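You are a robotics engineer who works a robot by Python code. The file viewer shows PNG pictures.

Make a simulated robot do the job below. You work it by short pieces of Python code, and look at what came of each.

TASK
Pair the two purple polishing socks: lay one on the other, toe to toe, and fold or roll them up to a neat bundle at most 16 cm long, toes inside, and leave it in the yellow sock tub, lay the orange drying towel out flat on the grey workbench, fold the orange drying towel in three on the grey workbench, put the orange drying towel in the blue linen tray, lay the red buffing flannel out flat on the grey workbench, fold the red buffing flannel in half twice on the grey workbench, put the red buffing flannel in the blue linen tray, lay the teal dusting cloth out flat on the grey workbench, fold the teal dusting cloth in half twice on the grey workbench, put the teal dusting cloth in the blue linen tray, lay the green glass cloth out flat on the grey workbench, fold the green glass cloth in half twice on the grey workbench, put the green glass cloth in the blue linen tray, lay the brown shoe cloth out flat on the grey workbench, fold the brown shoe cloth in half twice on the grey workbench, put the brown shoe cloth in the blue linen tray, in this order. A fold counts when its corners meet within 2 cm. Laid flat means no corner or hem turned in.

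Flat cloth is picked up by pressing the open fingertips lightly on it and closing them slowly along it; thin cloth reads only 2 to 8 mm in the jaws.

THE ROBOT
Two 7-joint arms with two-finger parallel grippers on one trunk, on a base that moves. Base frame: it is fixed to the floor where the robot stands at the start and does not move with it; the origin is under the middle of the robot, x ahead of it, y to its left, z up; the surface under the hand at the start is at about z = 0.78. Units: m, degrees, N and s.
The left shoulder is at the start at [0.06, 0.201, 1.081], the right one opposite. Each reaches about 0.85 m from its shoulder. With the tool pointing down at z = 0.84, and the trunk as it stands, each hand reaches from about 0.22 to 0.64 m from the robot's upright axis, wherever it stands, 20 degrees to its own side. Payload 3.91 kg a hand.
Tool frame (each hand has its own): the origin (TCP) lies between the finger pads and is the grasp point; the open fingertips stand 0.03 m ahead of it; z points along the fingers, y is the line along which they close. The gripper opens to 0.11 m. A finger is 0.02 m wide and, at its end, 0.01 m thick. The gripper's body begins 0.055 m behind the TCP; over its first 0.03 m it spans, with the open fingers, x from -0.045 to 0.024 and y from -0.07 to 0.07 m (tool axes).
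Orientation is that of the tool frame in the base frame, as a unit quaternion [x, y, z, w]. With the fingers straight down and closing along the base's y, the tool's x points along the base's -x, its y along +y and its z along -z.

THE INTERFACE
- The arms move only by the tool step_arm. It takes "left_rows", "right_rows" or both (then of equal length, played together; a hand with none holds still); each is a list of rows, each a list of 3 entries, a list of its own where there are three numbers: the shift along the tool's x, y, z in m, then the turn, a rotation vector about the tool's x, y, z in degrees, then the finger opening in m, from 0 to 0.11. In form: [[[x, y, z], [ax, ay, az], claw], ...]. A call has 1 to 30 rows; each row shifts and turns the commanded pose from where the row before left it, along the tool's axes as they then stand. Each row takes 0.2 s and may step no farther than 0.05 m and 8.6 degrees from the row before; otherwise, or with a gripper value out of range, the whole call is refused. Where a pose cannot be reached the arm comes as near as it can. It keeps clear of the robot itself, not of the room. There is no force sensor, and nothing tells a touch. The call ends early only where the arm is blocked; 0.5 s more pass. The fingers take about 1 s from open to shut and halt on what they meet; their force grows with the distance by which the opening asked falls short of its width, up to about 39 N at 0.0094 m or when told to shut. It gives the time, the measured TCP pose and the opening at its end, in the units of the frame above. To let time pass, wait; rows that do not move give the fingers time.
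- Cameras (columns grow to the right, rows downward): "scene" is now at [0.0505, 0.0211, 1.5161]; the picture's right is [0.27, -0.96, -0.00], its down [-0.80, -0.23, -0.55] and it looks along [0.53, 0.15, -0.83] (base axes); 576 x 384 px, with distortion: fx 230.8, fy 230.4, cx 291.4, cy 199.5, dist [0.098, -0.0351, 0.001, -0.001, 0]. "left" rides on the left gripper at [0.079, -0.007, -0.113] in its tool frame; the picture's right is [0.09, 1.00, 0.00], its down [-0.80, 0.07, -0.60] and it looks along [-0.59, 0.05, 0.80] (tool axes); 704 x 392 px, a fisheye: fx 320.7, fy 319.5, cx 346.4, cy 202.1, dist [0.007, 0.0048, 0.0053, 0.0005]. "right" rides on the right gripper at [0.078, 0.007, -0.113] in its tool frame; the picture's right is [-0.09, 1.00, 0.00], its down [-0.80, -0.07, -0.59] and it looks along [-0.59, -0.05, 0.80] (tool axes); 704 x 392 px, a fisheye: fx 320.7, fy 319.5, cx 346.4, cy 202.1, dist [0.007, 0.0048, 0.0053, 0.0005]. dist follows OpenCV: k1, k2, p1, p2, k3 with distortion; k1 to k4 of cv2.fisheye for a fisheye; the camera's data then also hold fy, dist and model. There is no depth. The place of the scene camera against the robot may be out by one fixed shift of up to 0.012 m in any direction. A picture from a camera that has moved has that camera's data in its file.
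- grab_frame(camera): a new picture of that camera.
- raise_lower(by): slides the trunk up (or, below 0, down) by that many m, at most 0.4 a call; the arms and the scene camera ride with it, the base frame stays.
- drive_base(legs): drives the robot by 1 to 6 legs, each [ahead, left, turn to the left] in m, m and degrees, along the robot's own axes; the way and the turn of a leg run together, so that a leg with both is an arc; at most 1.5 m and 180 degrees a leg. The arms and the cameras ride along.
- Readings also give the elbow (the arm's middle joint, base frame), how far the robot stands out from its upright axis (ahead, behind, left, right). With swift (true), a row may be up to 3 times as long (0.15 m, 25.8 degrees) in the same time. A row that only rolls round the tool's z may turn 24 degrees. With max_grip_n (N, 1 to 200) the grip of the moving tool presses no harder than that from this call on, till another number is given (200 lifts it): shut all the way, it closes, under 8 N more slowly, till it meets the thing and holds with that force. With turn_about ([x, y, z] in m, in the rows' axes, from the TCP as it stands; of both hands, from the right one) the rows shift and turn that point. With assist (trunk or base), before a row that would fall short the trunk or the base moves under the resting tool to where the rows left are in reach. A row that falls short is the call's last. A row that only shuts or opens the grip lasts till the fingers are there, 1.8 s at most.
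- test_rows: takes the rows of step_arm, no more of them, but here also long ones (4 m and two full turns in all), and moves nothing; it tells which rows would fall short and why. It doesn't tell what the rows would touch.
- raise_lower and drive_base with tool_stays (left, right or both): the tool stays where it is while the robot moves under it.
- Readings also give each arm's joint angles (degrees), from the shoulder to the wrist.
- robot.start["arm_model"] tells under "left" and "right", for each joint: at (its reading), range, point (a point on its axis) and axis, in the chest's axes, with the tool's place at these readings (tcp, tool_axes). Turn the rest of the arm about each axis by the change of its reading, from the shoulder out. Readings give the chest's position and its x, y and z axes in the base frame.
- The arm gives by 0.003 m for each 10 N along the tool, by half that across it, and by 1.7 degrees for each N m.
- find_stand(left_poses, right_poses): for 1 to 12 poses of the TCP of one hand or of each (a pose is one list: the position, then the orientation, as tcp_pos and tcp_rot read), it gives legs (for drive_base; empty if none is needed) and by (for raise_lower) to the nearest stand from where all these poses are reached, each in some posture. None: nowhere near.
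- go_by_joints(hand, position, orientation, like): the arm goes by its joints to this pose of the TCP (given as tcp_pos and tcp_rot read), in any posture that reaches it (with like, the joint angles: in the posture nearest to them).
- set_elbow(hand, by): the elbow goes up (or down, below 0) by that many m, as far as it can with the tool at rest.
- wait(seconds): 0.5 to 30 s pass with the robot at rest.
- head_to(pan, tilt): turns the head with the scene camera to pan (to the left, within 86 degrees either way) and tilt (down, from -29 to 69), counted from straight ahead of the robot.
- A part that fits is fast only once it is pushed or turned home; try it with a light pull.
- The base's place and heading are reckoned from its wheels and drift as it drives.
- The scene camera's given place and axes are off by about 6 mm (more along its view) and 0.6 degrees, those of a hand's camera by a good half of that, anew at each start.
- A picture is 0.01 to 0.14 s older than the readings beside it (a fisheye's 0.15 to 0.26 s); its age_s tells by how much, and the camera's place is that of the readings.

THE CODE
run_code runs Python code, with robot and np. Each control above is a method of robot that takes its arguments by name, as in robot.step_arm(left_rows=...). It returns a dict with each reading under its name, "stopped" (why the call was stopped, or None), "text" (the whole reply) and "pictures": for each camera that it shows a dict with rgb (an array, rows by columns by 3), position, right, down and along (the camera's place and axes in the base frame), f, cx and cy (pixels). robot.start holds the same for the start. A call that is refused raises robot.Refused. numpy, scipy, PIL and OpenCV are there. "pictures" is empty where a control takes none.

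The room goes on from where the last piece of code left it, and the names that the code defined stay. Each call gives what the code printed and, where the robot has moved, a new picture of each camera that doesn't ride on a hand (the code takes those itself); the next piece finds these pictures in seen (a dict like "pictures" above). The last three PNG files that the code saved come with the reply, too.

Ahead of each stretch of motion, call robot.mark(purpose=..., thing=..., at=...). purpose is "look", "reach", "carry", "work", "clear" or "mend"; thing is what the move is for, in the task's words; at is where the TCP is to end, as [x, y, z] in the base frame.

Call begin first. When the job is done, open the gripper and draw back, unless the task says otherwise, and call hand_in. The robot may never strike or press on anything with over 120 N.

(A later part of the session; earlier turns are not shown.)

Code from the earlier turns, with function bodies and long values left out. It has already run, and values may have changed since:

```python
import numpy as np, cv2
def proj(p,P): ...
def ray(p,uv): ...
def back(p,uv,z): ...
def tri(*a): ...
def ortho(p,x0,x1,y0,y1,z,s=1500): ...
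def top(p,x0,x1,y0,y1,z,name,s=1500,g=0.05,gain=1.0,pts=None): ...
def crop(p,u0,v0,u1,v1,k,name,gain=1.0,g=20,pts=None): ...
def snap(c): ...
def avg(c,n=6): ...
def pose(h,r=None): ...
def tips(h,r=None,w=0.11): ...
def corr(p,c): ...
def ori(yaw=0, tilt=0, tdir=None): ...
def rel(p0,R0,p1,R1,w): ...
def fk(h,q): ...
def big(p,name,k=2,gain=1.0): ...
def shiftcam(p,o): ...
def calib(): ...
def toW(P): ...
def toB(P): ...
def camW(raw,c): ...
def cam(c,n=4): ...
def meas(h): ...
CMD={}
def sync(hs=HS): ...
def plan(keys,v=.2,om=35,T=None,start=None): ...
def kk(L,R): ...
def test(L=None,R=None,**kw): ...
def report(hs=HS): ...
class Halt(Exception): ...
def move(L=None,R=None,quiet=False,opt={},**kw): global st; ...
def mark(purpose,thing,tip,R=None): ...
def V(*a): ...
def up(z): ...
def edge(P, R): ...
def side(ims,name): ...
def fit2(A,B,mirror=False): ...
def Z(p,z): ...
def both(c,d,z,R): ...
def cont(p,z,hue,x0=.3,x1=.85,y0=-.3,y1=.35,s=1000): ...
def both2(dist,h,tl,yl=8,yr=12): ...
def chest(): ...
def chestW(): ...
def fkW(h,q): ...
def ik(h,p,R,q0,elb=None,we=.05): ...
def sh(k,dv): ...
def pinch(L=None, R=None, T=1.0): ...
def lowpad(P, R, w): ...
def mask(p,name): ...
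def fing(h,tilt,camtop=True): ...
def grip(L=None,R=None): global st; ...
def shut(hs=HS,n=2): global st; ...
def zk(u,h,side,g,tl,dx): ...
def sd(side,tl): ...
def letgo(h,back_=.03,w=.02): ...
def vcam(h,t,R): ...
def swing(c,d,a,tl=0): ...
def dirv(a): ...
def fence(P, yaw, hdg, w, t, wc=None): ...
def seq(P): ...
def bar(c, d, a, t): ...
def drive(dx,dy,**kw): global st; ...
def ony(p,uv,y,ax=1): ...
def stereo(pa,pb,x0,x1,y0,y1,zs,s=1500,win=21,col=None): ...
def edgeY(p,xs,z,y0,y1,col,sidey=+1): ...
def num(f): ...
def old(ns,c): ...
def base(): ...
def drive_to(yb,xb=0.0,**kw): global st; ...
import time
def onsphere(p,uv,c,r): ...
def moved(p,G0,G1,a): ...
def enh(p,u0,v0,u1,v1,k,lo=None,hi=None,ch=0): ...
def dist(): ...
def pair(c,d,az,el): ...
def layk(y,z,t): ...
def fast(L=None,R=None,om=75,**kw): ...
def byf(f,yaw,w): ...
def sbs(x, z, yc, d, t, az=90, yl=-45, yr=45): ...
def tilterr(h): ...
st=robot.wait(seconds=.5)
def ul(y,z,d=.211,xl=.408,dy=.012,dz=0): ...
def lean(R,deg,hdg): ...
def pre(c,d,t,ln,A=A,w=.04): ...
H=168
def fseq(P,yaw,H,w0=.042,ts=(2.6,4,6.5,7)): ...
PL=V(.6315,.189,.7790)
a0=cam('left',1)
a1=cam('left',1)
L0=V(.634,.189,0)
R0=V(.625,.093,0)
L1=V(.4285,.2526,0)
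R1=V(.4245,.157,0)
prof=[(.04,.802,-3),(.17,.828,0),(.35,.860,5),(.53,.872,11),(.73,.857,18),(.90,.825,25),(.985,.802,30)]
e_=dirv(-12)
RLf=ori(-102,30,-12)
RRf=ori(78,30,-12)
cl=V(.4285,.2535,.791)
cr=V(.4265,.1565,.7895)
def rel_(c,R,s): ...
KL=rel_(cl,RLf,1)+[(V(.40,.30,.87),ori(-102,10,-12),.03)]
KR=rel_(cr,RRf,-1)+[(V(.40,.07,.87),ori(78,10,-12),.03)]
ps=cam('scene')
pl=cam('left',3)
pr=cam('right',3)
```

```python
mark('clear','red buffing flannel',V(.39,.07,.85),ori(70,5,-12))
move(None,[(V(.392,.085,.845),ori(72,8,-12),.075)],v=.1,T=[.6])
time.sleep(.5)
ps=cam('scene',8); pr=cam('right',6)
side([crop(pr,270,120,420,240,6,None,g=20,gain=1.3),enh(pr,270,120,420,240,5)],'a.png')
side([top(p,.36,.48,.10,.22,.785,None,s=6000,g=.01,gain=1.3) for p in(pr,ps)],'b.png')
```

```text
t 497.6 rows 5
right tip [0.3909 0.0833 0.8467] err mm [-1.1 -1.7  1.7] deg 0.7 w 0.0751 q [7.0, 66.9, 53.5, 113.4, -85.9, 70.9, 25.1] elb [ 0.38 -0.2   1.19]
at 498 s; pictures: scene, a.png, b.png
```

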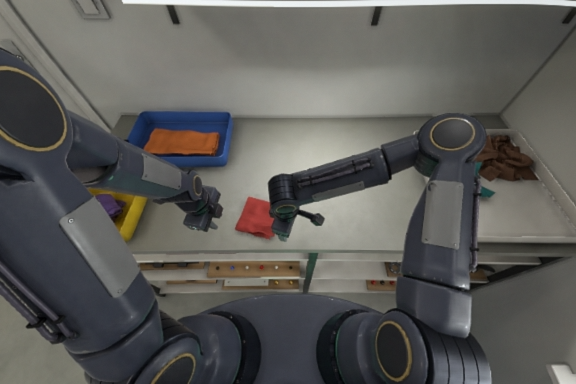

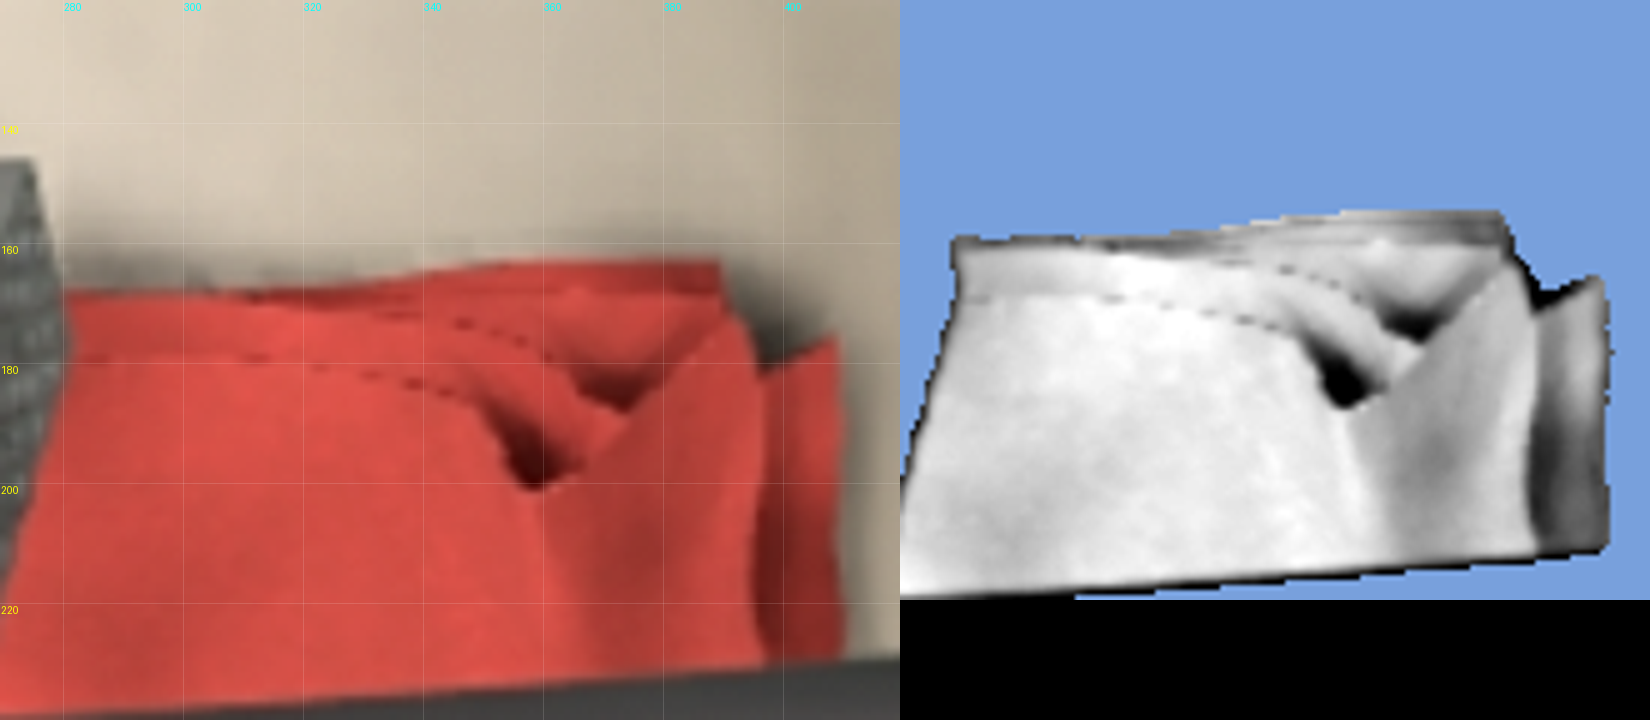

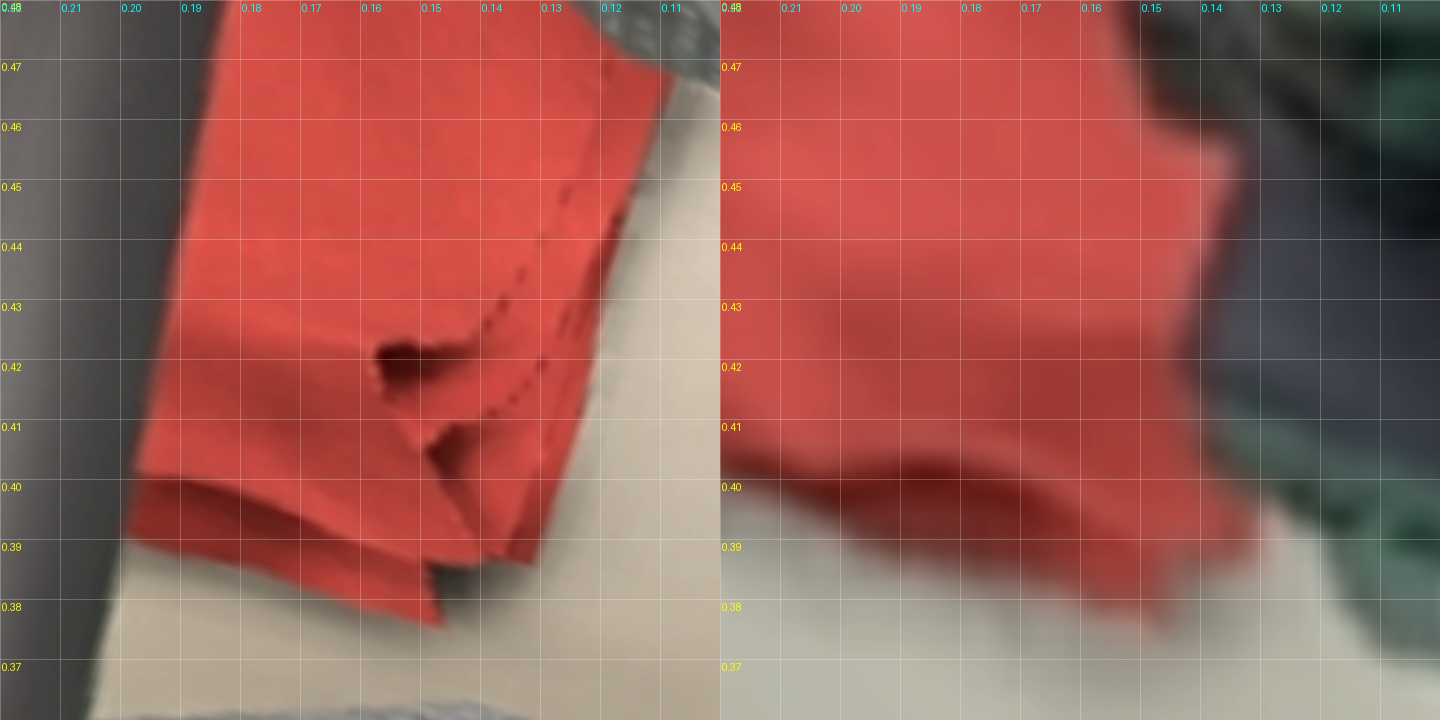

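```python
def pinkey(C,yaw,hdg,w,t):
    # C: contact point of the trailing finger; fingers lean by t toward hdg
    return (np.array(C,float)+(w/2+.007)*(dirv(hdg)*np.cos(np.radians(t))+up(np.sin(np.radians(t)))),ori(yaw,t,hdg),w)
C0=V(.3825,.158,.7775); C1=V(.3885,.150,.7785)
K=[pinkey(C0+V(0,-.01,.03),78,-12,.012,24),pinkey(C0+up(.012),78,-12,.004,30),pinkey(C0,78,-12,.004,30)]
K2=[pinkey(C1,78,-12,.004,30),pinkey(C1,78,-12,.03,9),pinkey(C1,78,-12,.075,3)]
if test(None,K+K2):
    mark('mend','red buffing flannel',K2[-1][0],K2[-1][1])
    move(None,K,v=[.12,.06,.04],T=[.6,.2,.2])
    time.sleep(.3); a0=cam('right',1)
    move(None,K2[:1],v=.02)
    time.sleep(.3); a1=cam('right',1)
    side([crop(p,220,40,450,250,3.5,None,g=0,gain=1.2) for p in(a0,a1)],'a.png')
```

```text
test 11 every row is in reach
t 499.5 rows 8
right tip [0.3892 0.1582 0.7875] err mm [-1.   1.8  5.5] deg 0.4 w 0.0037 q [-15.5, 81.1, 39.3, 109.7, -110.5, 77.8, 48.2] elb [ 0.39 -0.05  1.16]
t 501.0 rows 4
right tip [0.3957 0.1481 0.7858] err mm [-0.4 -0.2  2.8] deg 0.5 w 0.0033 q [-13.4, 80.6, 39.4, 110.5, -111.6, 77.6, 47.3] elb [ 0.39 -0.07  1.16]
at 501 s; pictures: scene, a.png
```

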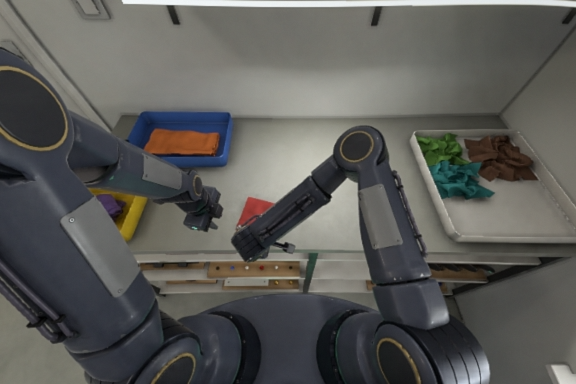

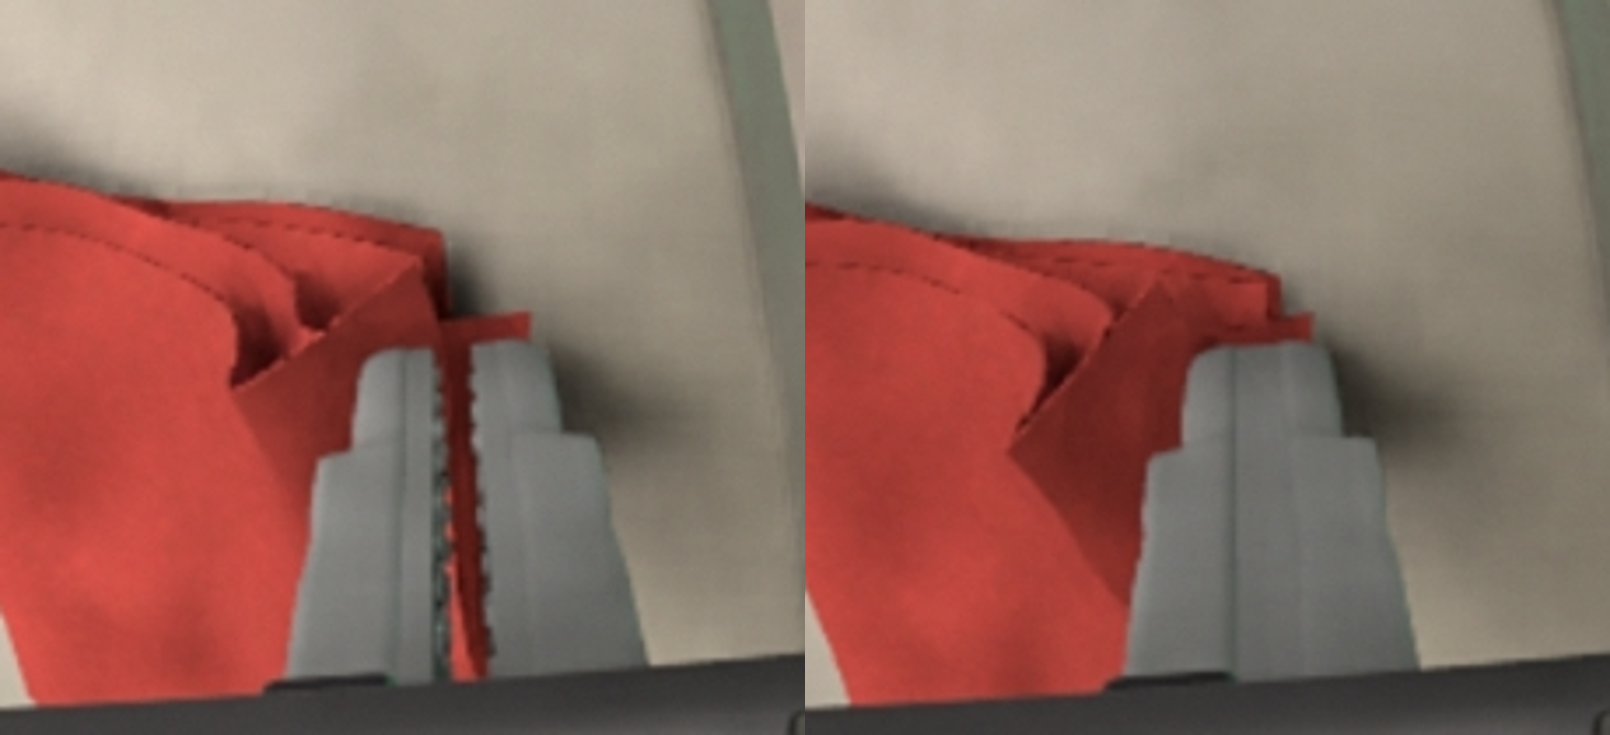

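```python
K=[pinkey(C1,78,-12,.008,42),pinkey(C1,78,-12,.032,43),pinkey(C1,78,-12,.027,25),pinkey(C1,78,-12,.02,9)]
if test(None,K):
    mark('mend','red buffing flannel',K[-1][0],K[-1][1])
    move(None,K[:2],v=.04,om=30,T=[.4,.6])
    time.sleep(.3); a0=cam('right',1)
    move(None,K[2:],v=.04,om=30)
    time.sleep(.3); a1=cam('right',1)
    side([crop(p,200,40,430,250,3.5,None,g=0,gain=1.2) for p in(a0,a1)],'a.png')
```

```text
test 9 every row is in reach
t 502.6 rows 7
right tip [0.4048 0.1477 0.7989] err mm [-0.1  1.2  4.7] deg 0.9 w 0.0312 q [-20.8, 82.4, 34.2, 111.6, -117.9, 86.3, 57.2] elb [ 0.38 -0.02  1.16]
t 504.4 rows 7
right tip [0.4042 0.1469 0.7834] err mm [-0.7  0.4  2.2] deg 0.7 w 0.0188 q [-2.1, 79.2, 46.3, 101.9, -93.0, 68.2, 22.8] elb [ 0.4  -0.13  1.15]
at 504 s; pictures: scene, a.png
```

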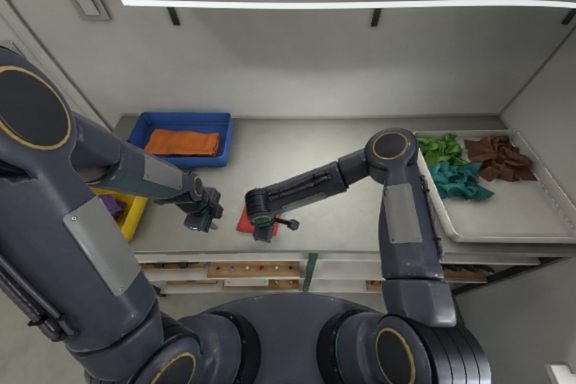

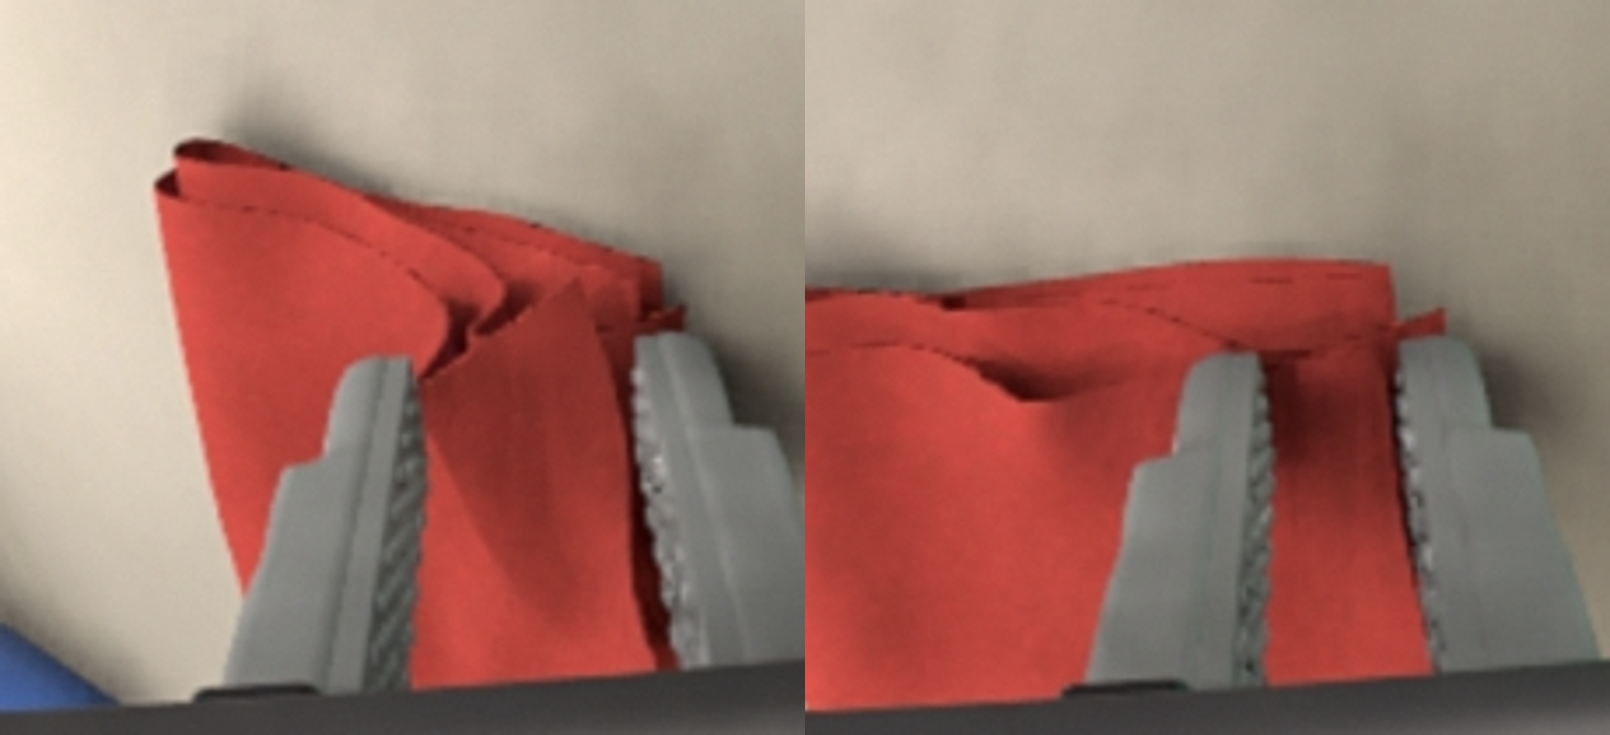

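```python
p0,R0_,_=CMD['right']
KR=[(p0+up(.025),R0_,.022),(V(.41,.06,.87),ori(60,5,0),.03),(V(.45,-.12,.93),ori(30,5,0),.04)]
KL=[None,(V(.40,.28,.865),ori(-102,6,-12),.035),(V(.405,.20,.835),ori(-102,3,-12),.045)]
mark('clear','red buffing flannel',KR[-1][0],KR[-1][1])
if test(KL,KR,v=.2):
    move(KL,KR,v=[.08,.18,.22])
    time.sleep(.4)
    ps=cam('scene',6); pl=cam('left',4)
    crop(pl,200,20,560,280,3.5,'a.png',g=20)
    side([top(p,.35,.58,.08,.30,.785,None,s=3400,g=.02,gain=1.2) for p in(pl,ps)],'b.png')
```

```text
test 11 every row is in reach
t 508.3 rows 11
left tip [0.4071 0.1978 0.8323] err mm [ 2.1 -2.2 -2.7] deg 0.5 w 0.0446 q [-36.3, 46.3, -29.2, 117.4, 2.7, 22.2, -90.0] elb [0.26 0.23 1.35]
right tip [ 0.4473 -0.121   0.9296] err mm [-2.7 -1.  -0.4] deg 0.5 w 0.0397 q [43.0, 43.0, 64.6, 111.2, -66.1, 68.5, 22.0] elb [ 0.23 -0.35  1.26]
at 508 s; pictures: scene, a.png, b.png
```

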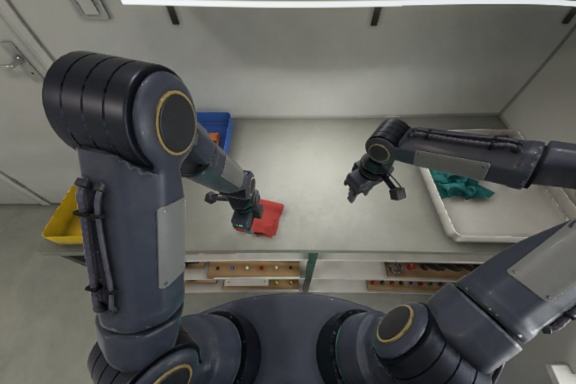

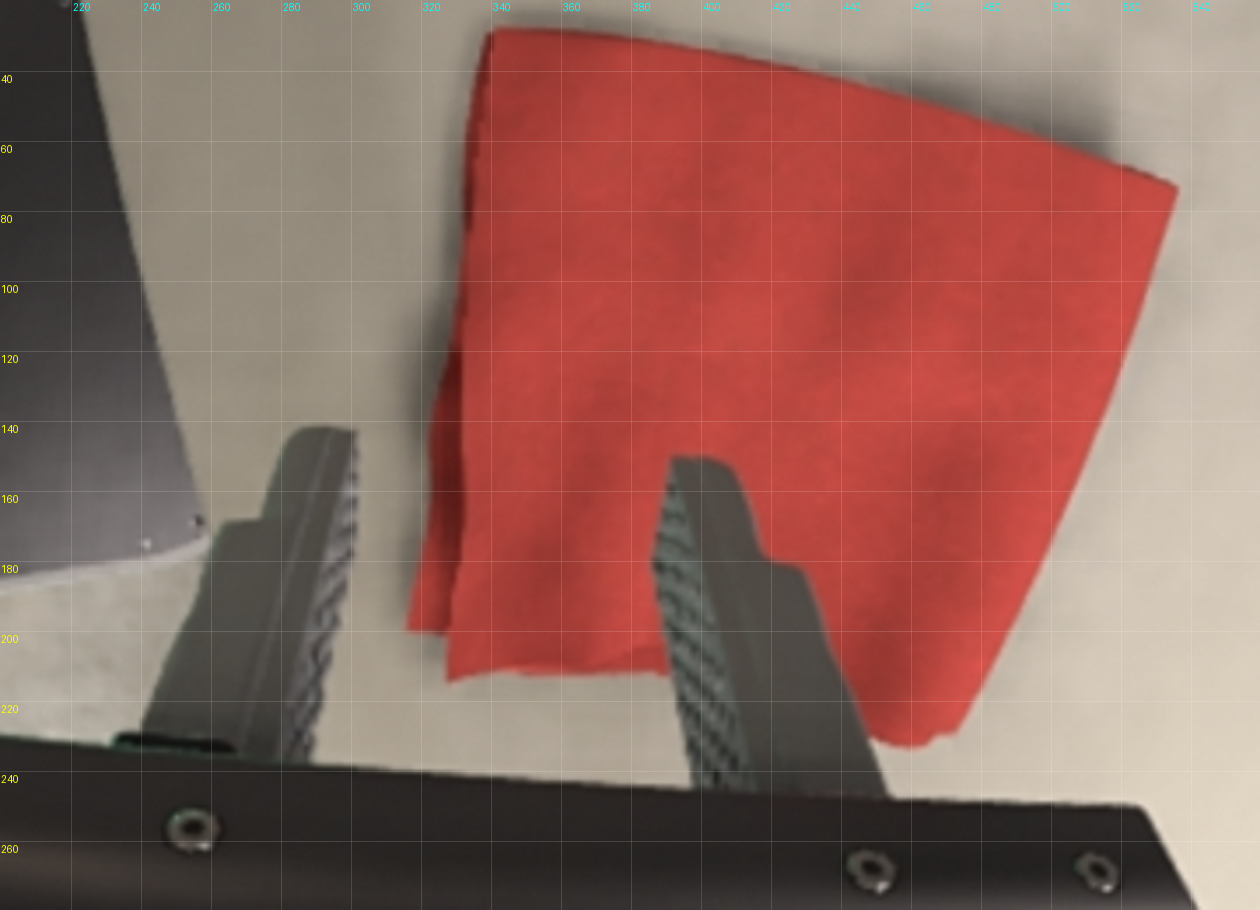

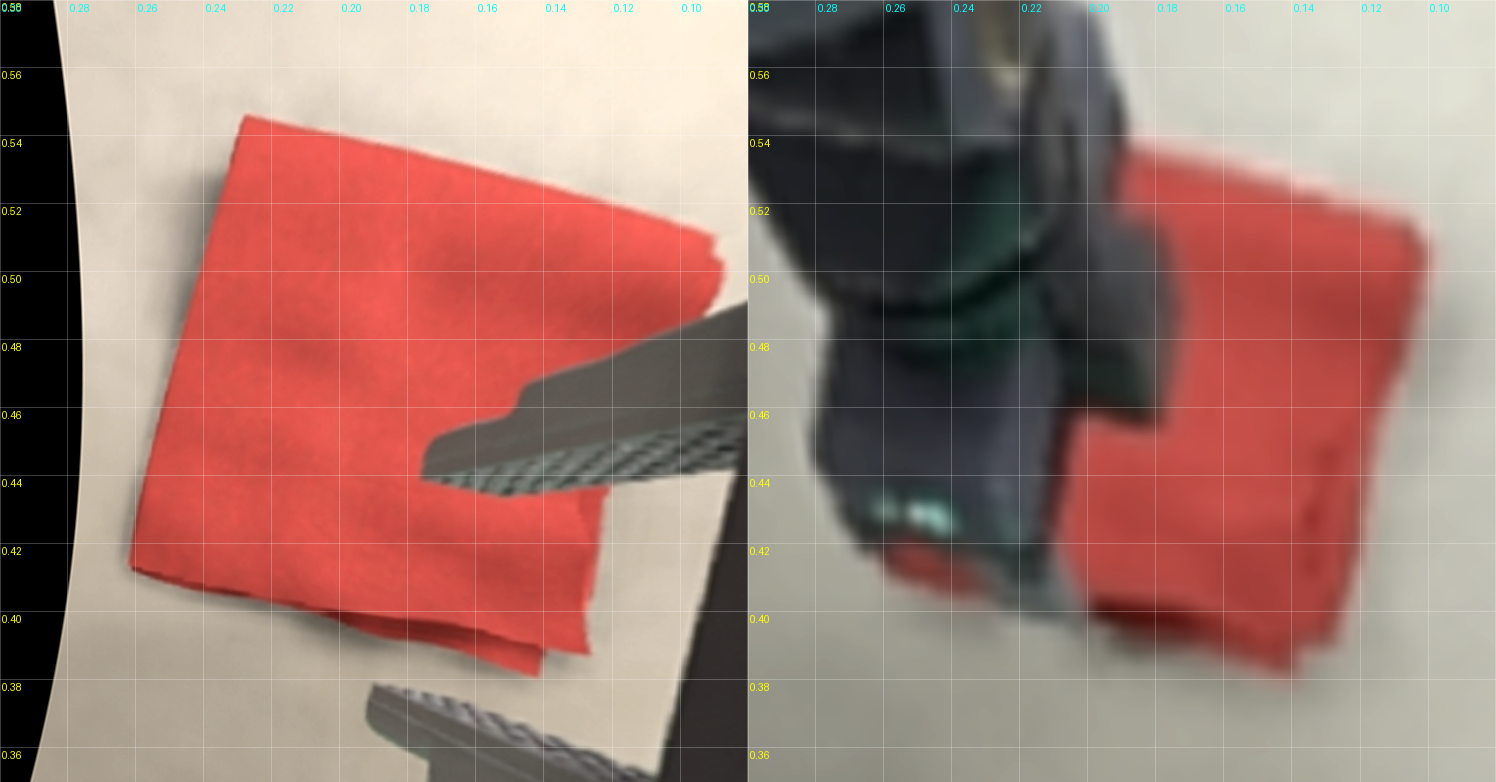

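```python
def fpts(h,w=None):
    p,R=meas(h); w=st[h+'_width'] if w is None else w; y=R.apply([0,1,0]); x=R.apply([1,0,0])
    return [(np.round(p+s*y*w/2,4),np.round(p+s*y*(w/2+.007),4)) for s in(-1,1)],round(float(x[2]*.01),4)
P=V(.4285,.1825,.7800); H=-11
k=fence(P,-101,H,.048,2.8)
mark('reach','red buffing flannel',k[0],k[1])
move([(k[0]+up(.016),k[1],.048),k],None,v=[.1,.04])
time.sleep(.3); a0=cam('left',2); print(fpts('left'))
crop(a0,220,40,480,260,4,'a.png',g=0,gain=1.2)
```

```text
t 509.8 rows 6
left tip [0.4067 0.1858 0.7815] err mm [ 1.8 -1.2  2.7] deg 0.4 w 0.0478 q [-32.7, 55.4, -25.4, 115.2, 4.1, 15.5, -88.3] elb [0.3  0.21 1.31]
([(array([0.3833, 0.1903, 0.7805]), array([0.3764, 0.1916, 0.7801])), (array([0.4302, 0.1814, 0.7826]), array([0.4371, 0.1801, 0.7829]))], 0.0)
at 510 s; pictures: scene, a.png
```

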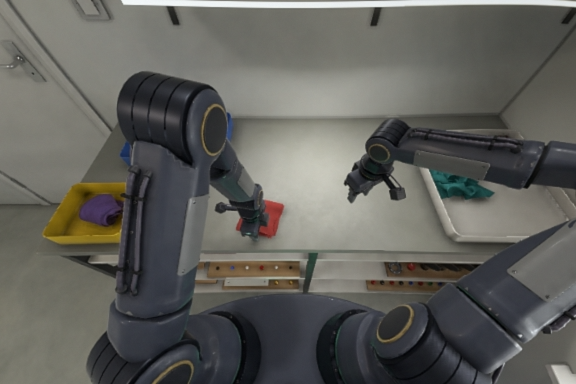

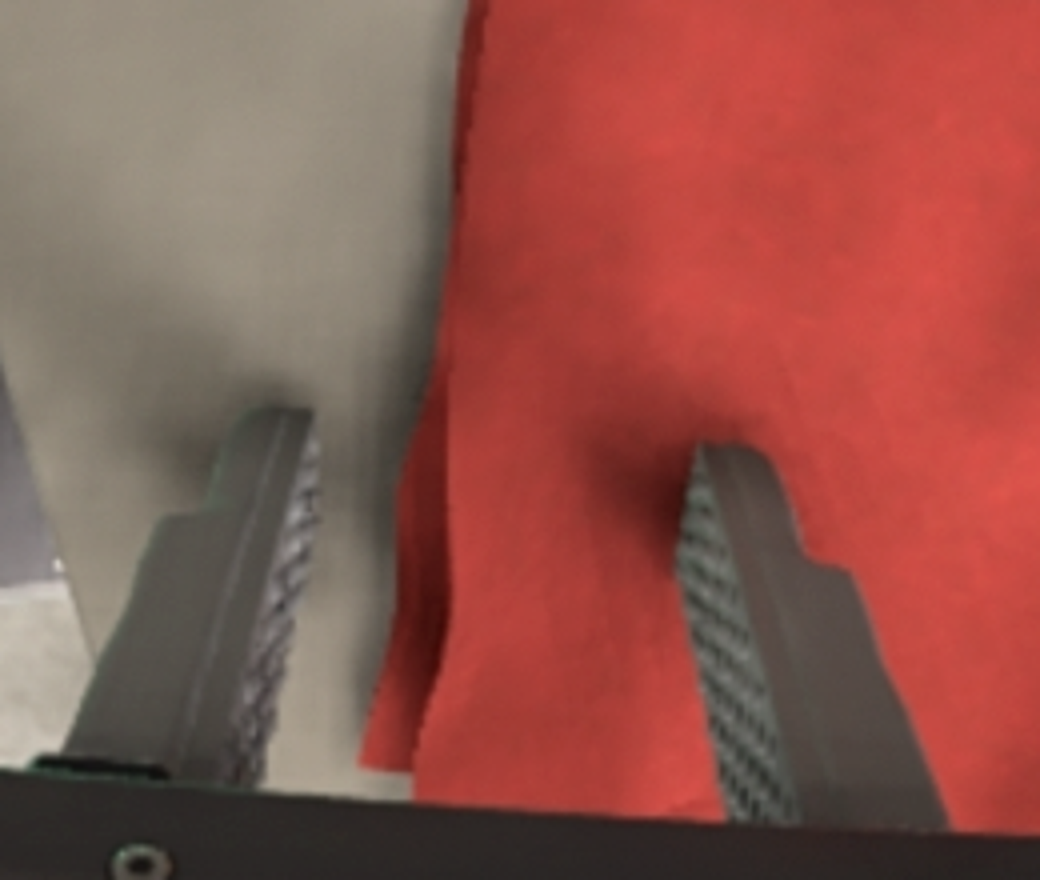

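```python
move([fence(P,-101,H,.032,4.3),fence(P,-101,H,.019,6.3)],None,T=[.7,.7])
time.sleep(.3); a0=cam('left',2); print(fpts('left'))
crop(a0,220,0,480,260,4,'a.png',g=0,gain=1.2)
```

```text
t 511.9 rows 9
left tip [0.4186 0.1811 0.7826] err mm [-0.6 -3.2  3.6] deg 0.7 w 0.0199 q [-32.7, 55.5, -25.4, 115.1, 3.8, 12.4, -88.0] elb [0.3  0.21 1.31]
([(array([0.4089, 0.183 , 0.7816]), array([0.402 , 0.1843, 0.7809])), (array([0.4284, 0.1793, 0.7835]), array([0.4352, 0.178 , 0.7843]))], 0.0)
at 512 s; pictures: scene, a.png
```

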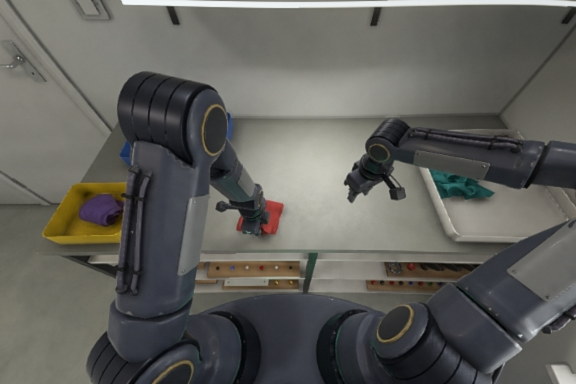

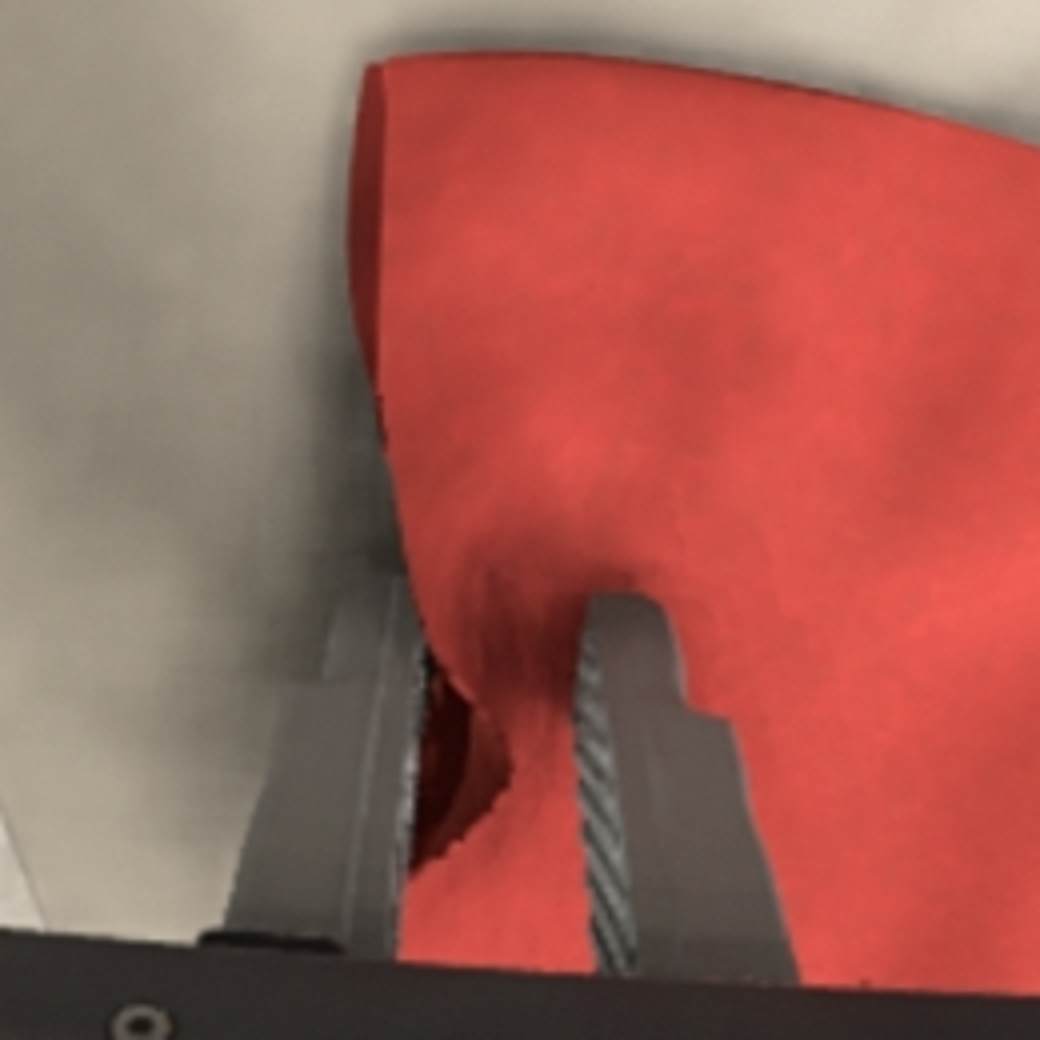

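```python
move([fence(P,-101,H,.010,9),fence(P,-101,H,.005,10,0)],None,T=[.5,.5])
time.sleep(.4); a0=cam('left',2); ps=cam('scene'); print(fpts('left'))
side([crop(a0,220,0,480,260,3.2,None,g=0,gain=1.2),crop(ps,225,185,295,250,11,None,g=0)],'a.png')
```

```text
t 513.4 rows 7
left tip [0.4277 0.1824 0.7822] err mm [ 1.6 -0.5  2.6] deg 0.4 w 0.0065 q [-33.1, 55.5, -25.5, 117.0, 3.8, 6.2, -87.7] elb [0.3  0.21 1.31]
([(array([0.4246, 0.183 , 0.7816]), array([0.4178, 0.1843, 0.7804])), (array([0.4309, 0.1818, 0.7828]), array([0.4376, 0.1805, 0.784 ]))], 0.0)
at 513 s; pictures: scene, a.png
```

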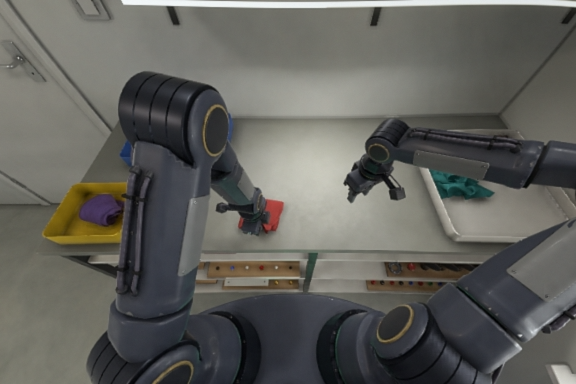

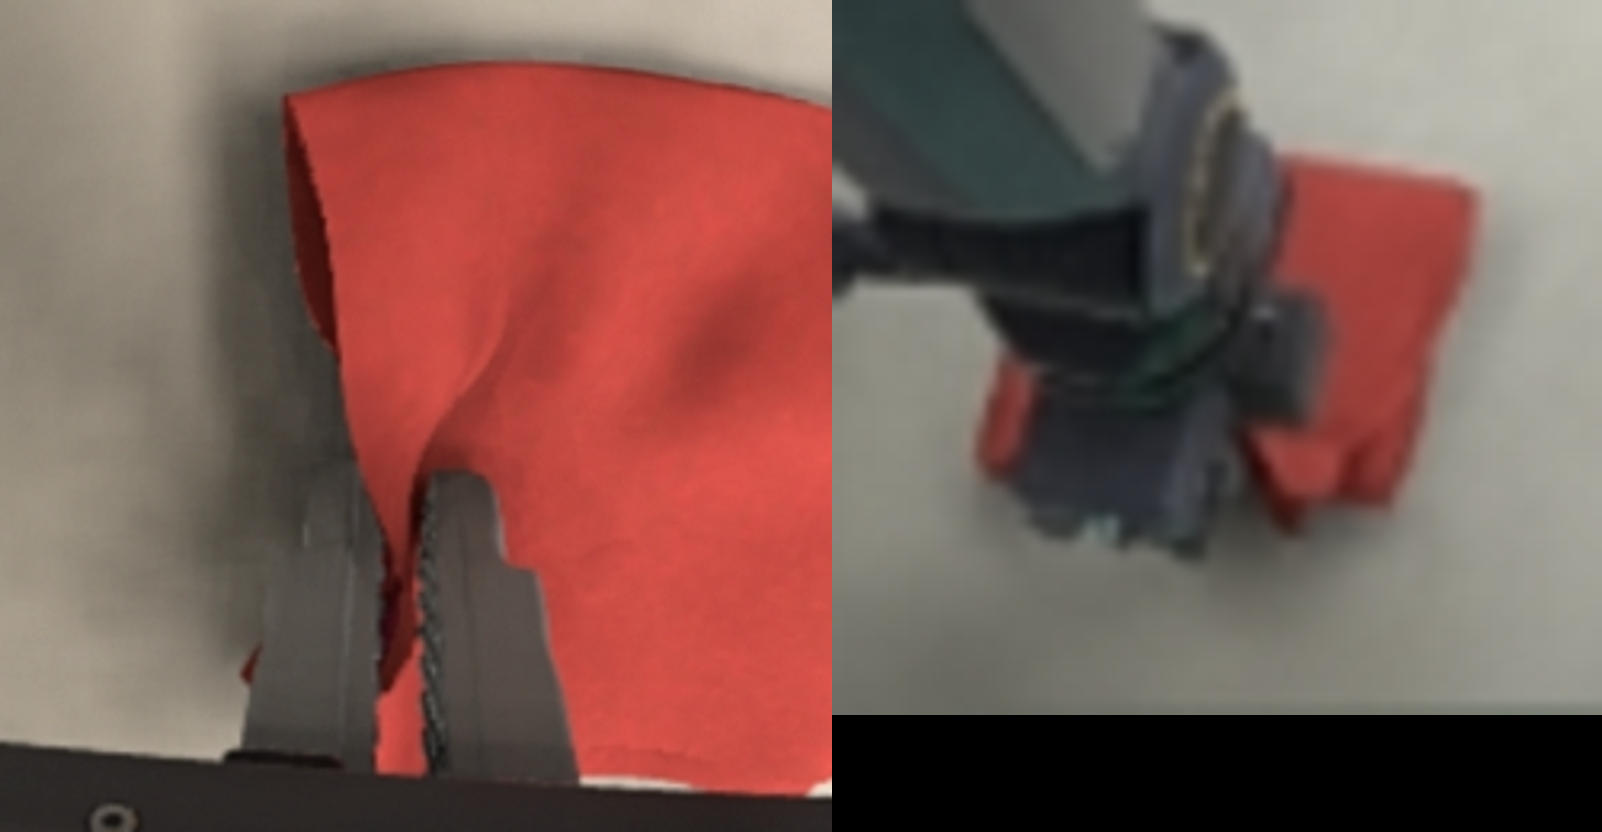

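```python
Y=.44
K=[(V(.445,.180,.815),ori(-101,12,-11),0),(V(.50,.185,.89),ori(-100,20,-10),0),(V(.62,.29,.975),ori(-96,38,-6),0),(V(.78,.42,.98),ori(-91,55,-1),0),(V(.855,Y,.945),ori(-90,60,0),0)]
K2=[(V(.86,Y,.912),ori(-90,60,0),0),(V(.838,Y,.868),ori(-90,50,0),0),(V(.808,Y,.83),ori(-90,38,0),0),(V(.79,Y,.806),ori(-90,29,0),0)]
if test(K+K2,None,v=.2):
    mark('carry','red buffing flannel',K2[-1][0],K2[-1][1])
    move(K,None,v=[.1,.16,.22,.22,.14])
    time.sleep(.6); pl=cam('left',2); ps=cam('scene')
    side([crop(pl,150,0,600,330,2,None,g=0),crop(ps,130,80,270,190,6,None,g=0)],'a.png')
```

```text
test 22 every row is in reach
t 518.2 rows 18
left tip [0.8559 0.4414 0.9461] err mm [0.9 1.4 1.1] deg 0.4 w 0.0031 q [16.5, 66.3, 5.5, 42.1, 1.5, 9.6, -120.0] elb [0.36 0.41 1.18]
at 519 s; pictures: scene, a.png
```

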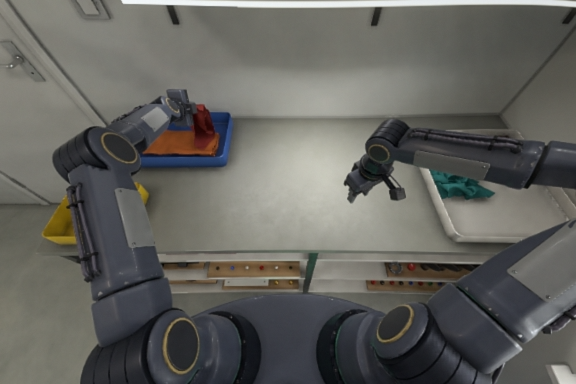

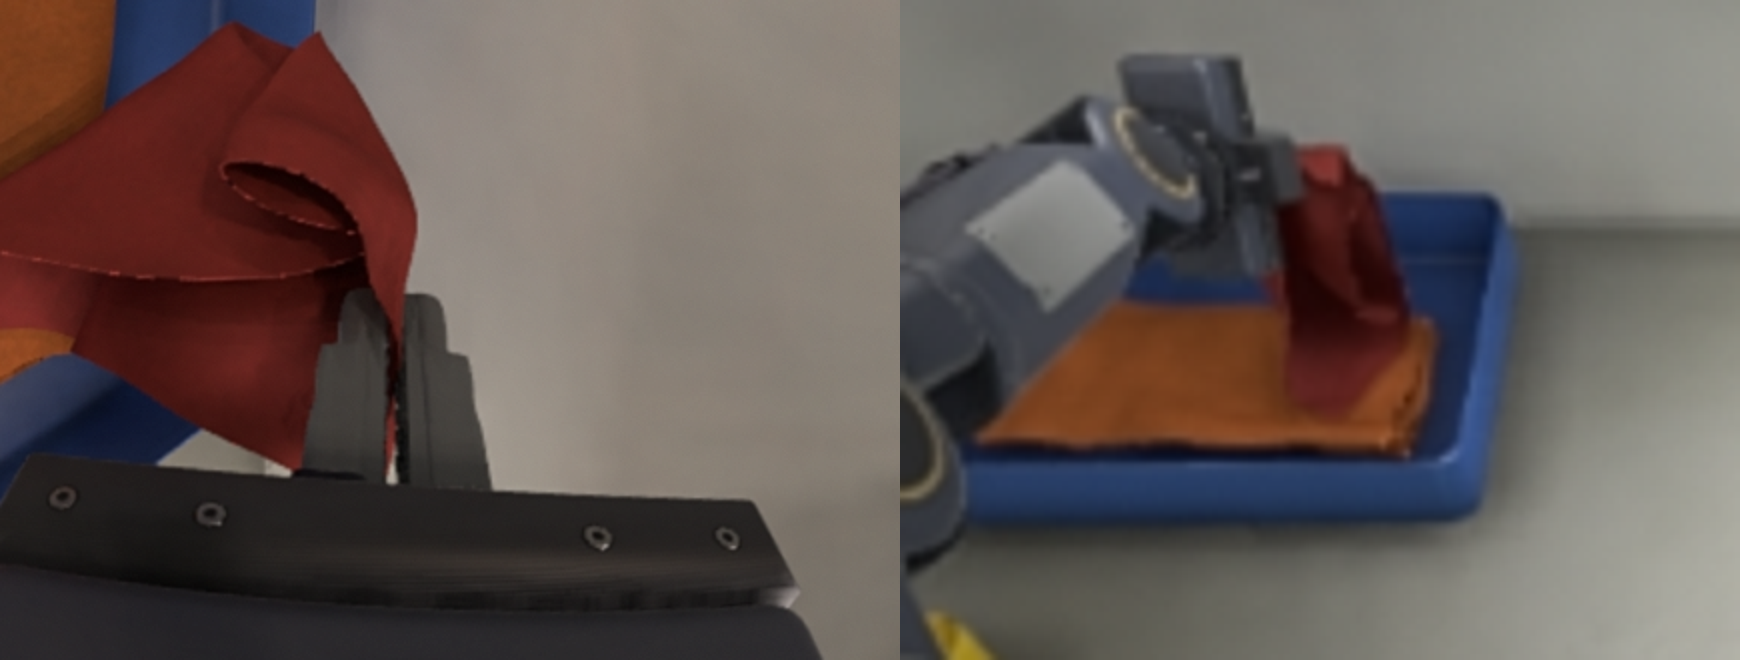

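```python
pl=cam('left',4); ps=cam('scene',10)
big(pl,'l.png',2,gain=1.5); crop(ps,175,95,235,160,14,'a.png',g=0,gain=1.6)
```

```text
at 519 s; pictures: l.png, a.png
```

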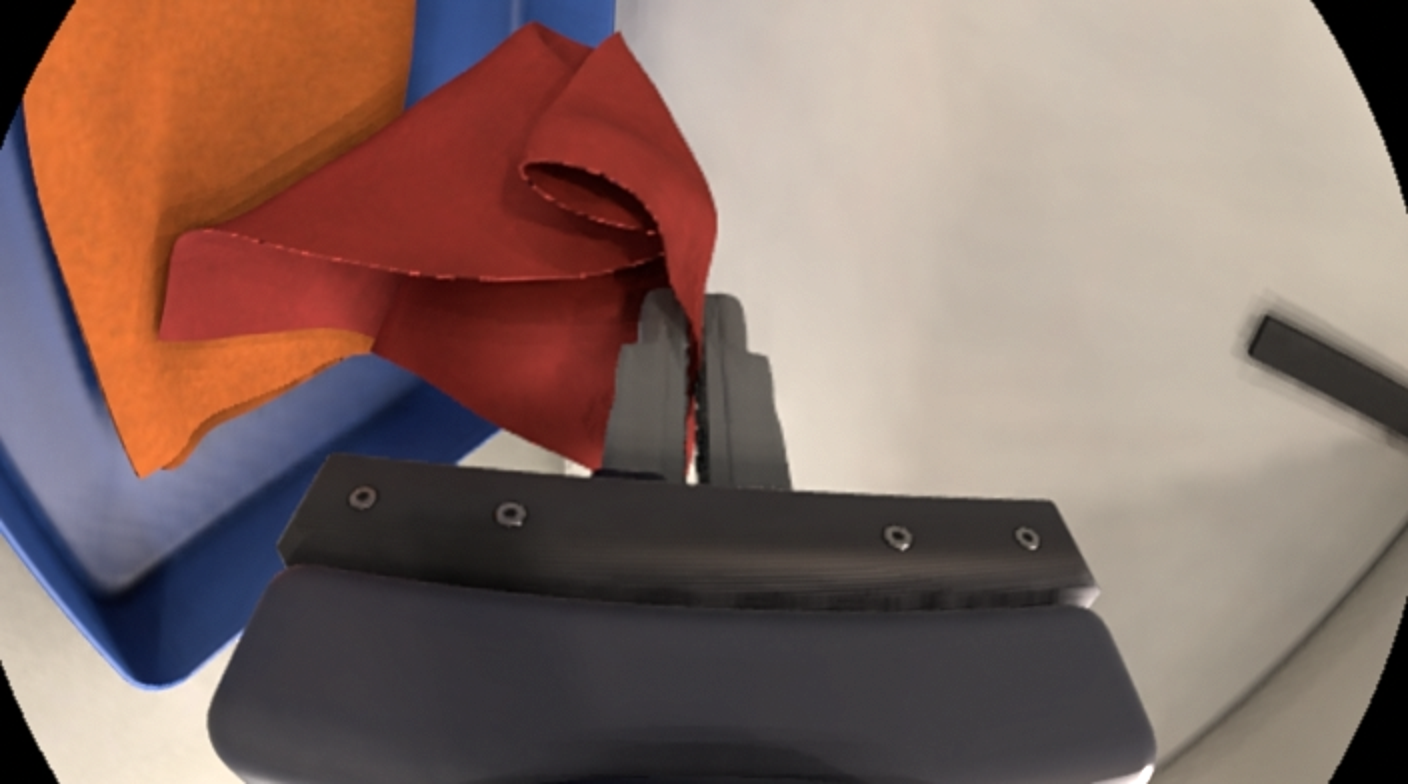

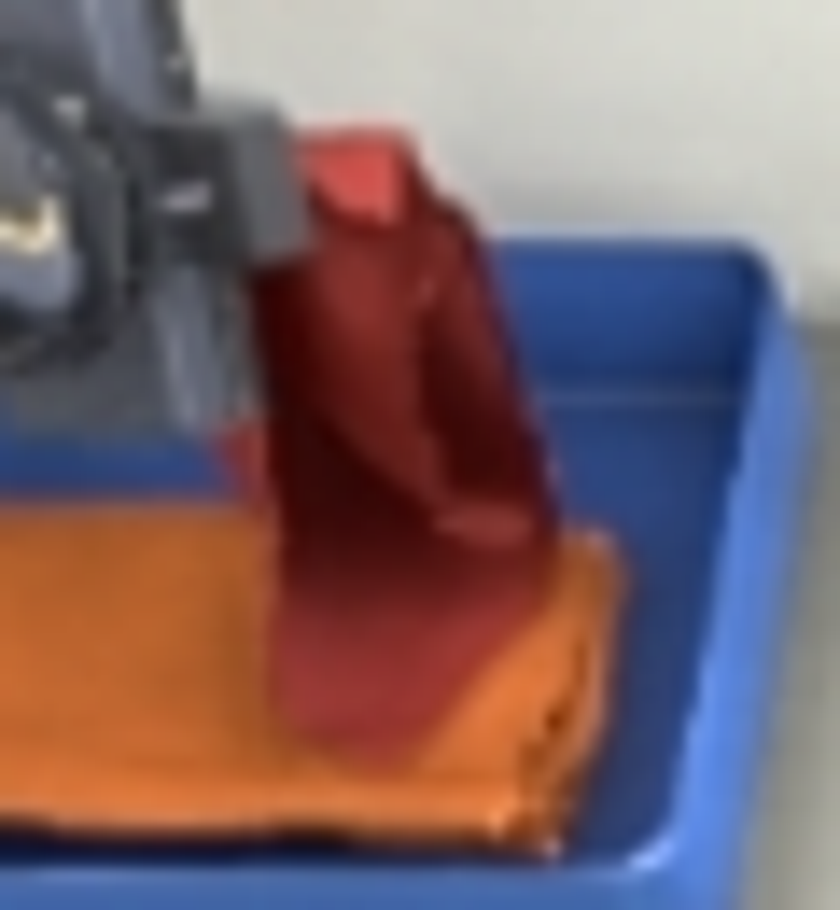

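```python
KL=[(V(.835,.435,1.01),ori(-90,58,0),0),(V(.72,.35,1.075),ori(-75,42,0),0),(V(.56,.16,1.06),ori(-35,15,0),0),(V(.48,.04,1.02),ori(0,0),0)]
KR=[None,None,(V(.44,-.16,.93),ori(40,3,0),.045),(V(.43,-.17,.92),ori(45,0),.046)]
KL2=[(V(.48,.06,.985),ori(0,3,-90),0),(V(.48,.13,.915),ori(0,10,-90),0),(V(.48,.20,.845),ori(0,18,-90),0),(V(.48,.26,.793),ori(0,25,-90),0)]
if test(KL+KL2,KR,v=.2):
    mark('mend','red buffing flannel',KL2[-1][0],KL2[-1][1])
    move(KL,KR,v=[.12,.22,.22,.18],om=45)
    time.sleep(.4); ps0=cam('scene',2)
    move(KL2,None,v=.13)
    time.sleep(.4); pl=cam('left',2); ps=cam('scene'); pr=cam('right',2)
    side([crop(ps0,220,120,340,250,6,None,g=0),crop(ps,220,120,340,250,6,None,g=0)],'a.png')
    side([top(p,.35,.62,-.02,.32,.783,None,s=1600,g=.02,gain=1.2) for p in(pl,pr,ps)],'b.png')
```

```text
test 28 every row is in reach
t 523.9 rows 20
left tip [0.4849 0.0411 1.0179] err mm [ 4.9  1.1 -2.1] deg 0.7 w 0.0031 q [-59.8, 53.3, -46.0, 75.6, 17.9, 72.1, 18.4] elb [0.2  0.13 1.35]
right tip [ 0.4277 -0.1724  0.9193] err mm [-2.3 -2.4 -0.7] deg 0.5 w 0.0459 q [52.5, 43.5, 67.5, 110.5, -64.0, 72.4, -1.6] elb [ 0.21 -0.38  1.25]
t 528.1 rows 14
left tip [0.4806 0.2622 0.7923] err mm [ 0.6  2.2 -0.7] deg 0.5 w 0.0029 q [-3.2, 52.3, -23.2, 97.7, 37.6, 39.7, -42.2] elb [0.33 0.34 1.28]
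at 528 s; pictures: scene, a.png, b.png
```

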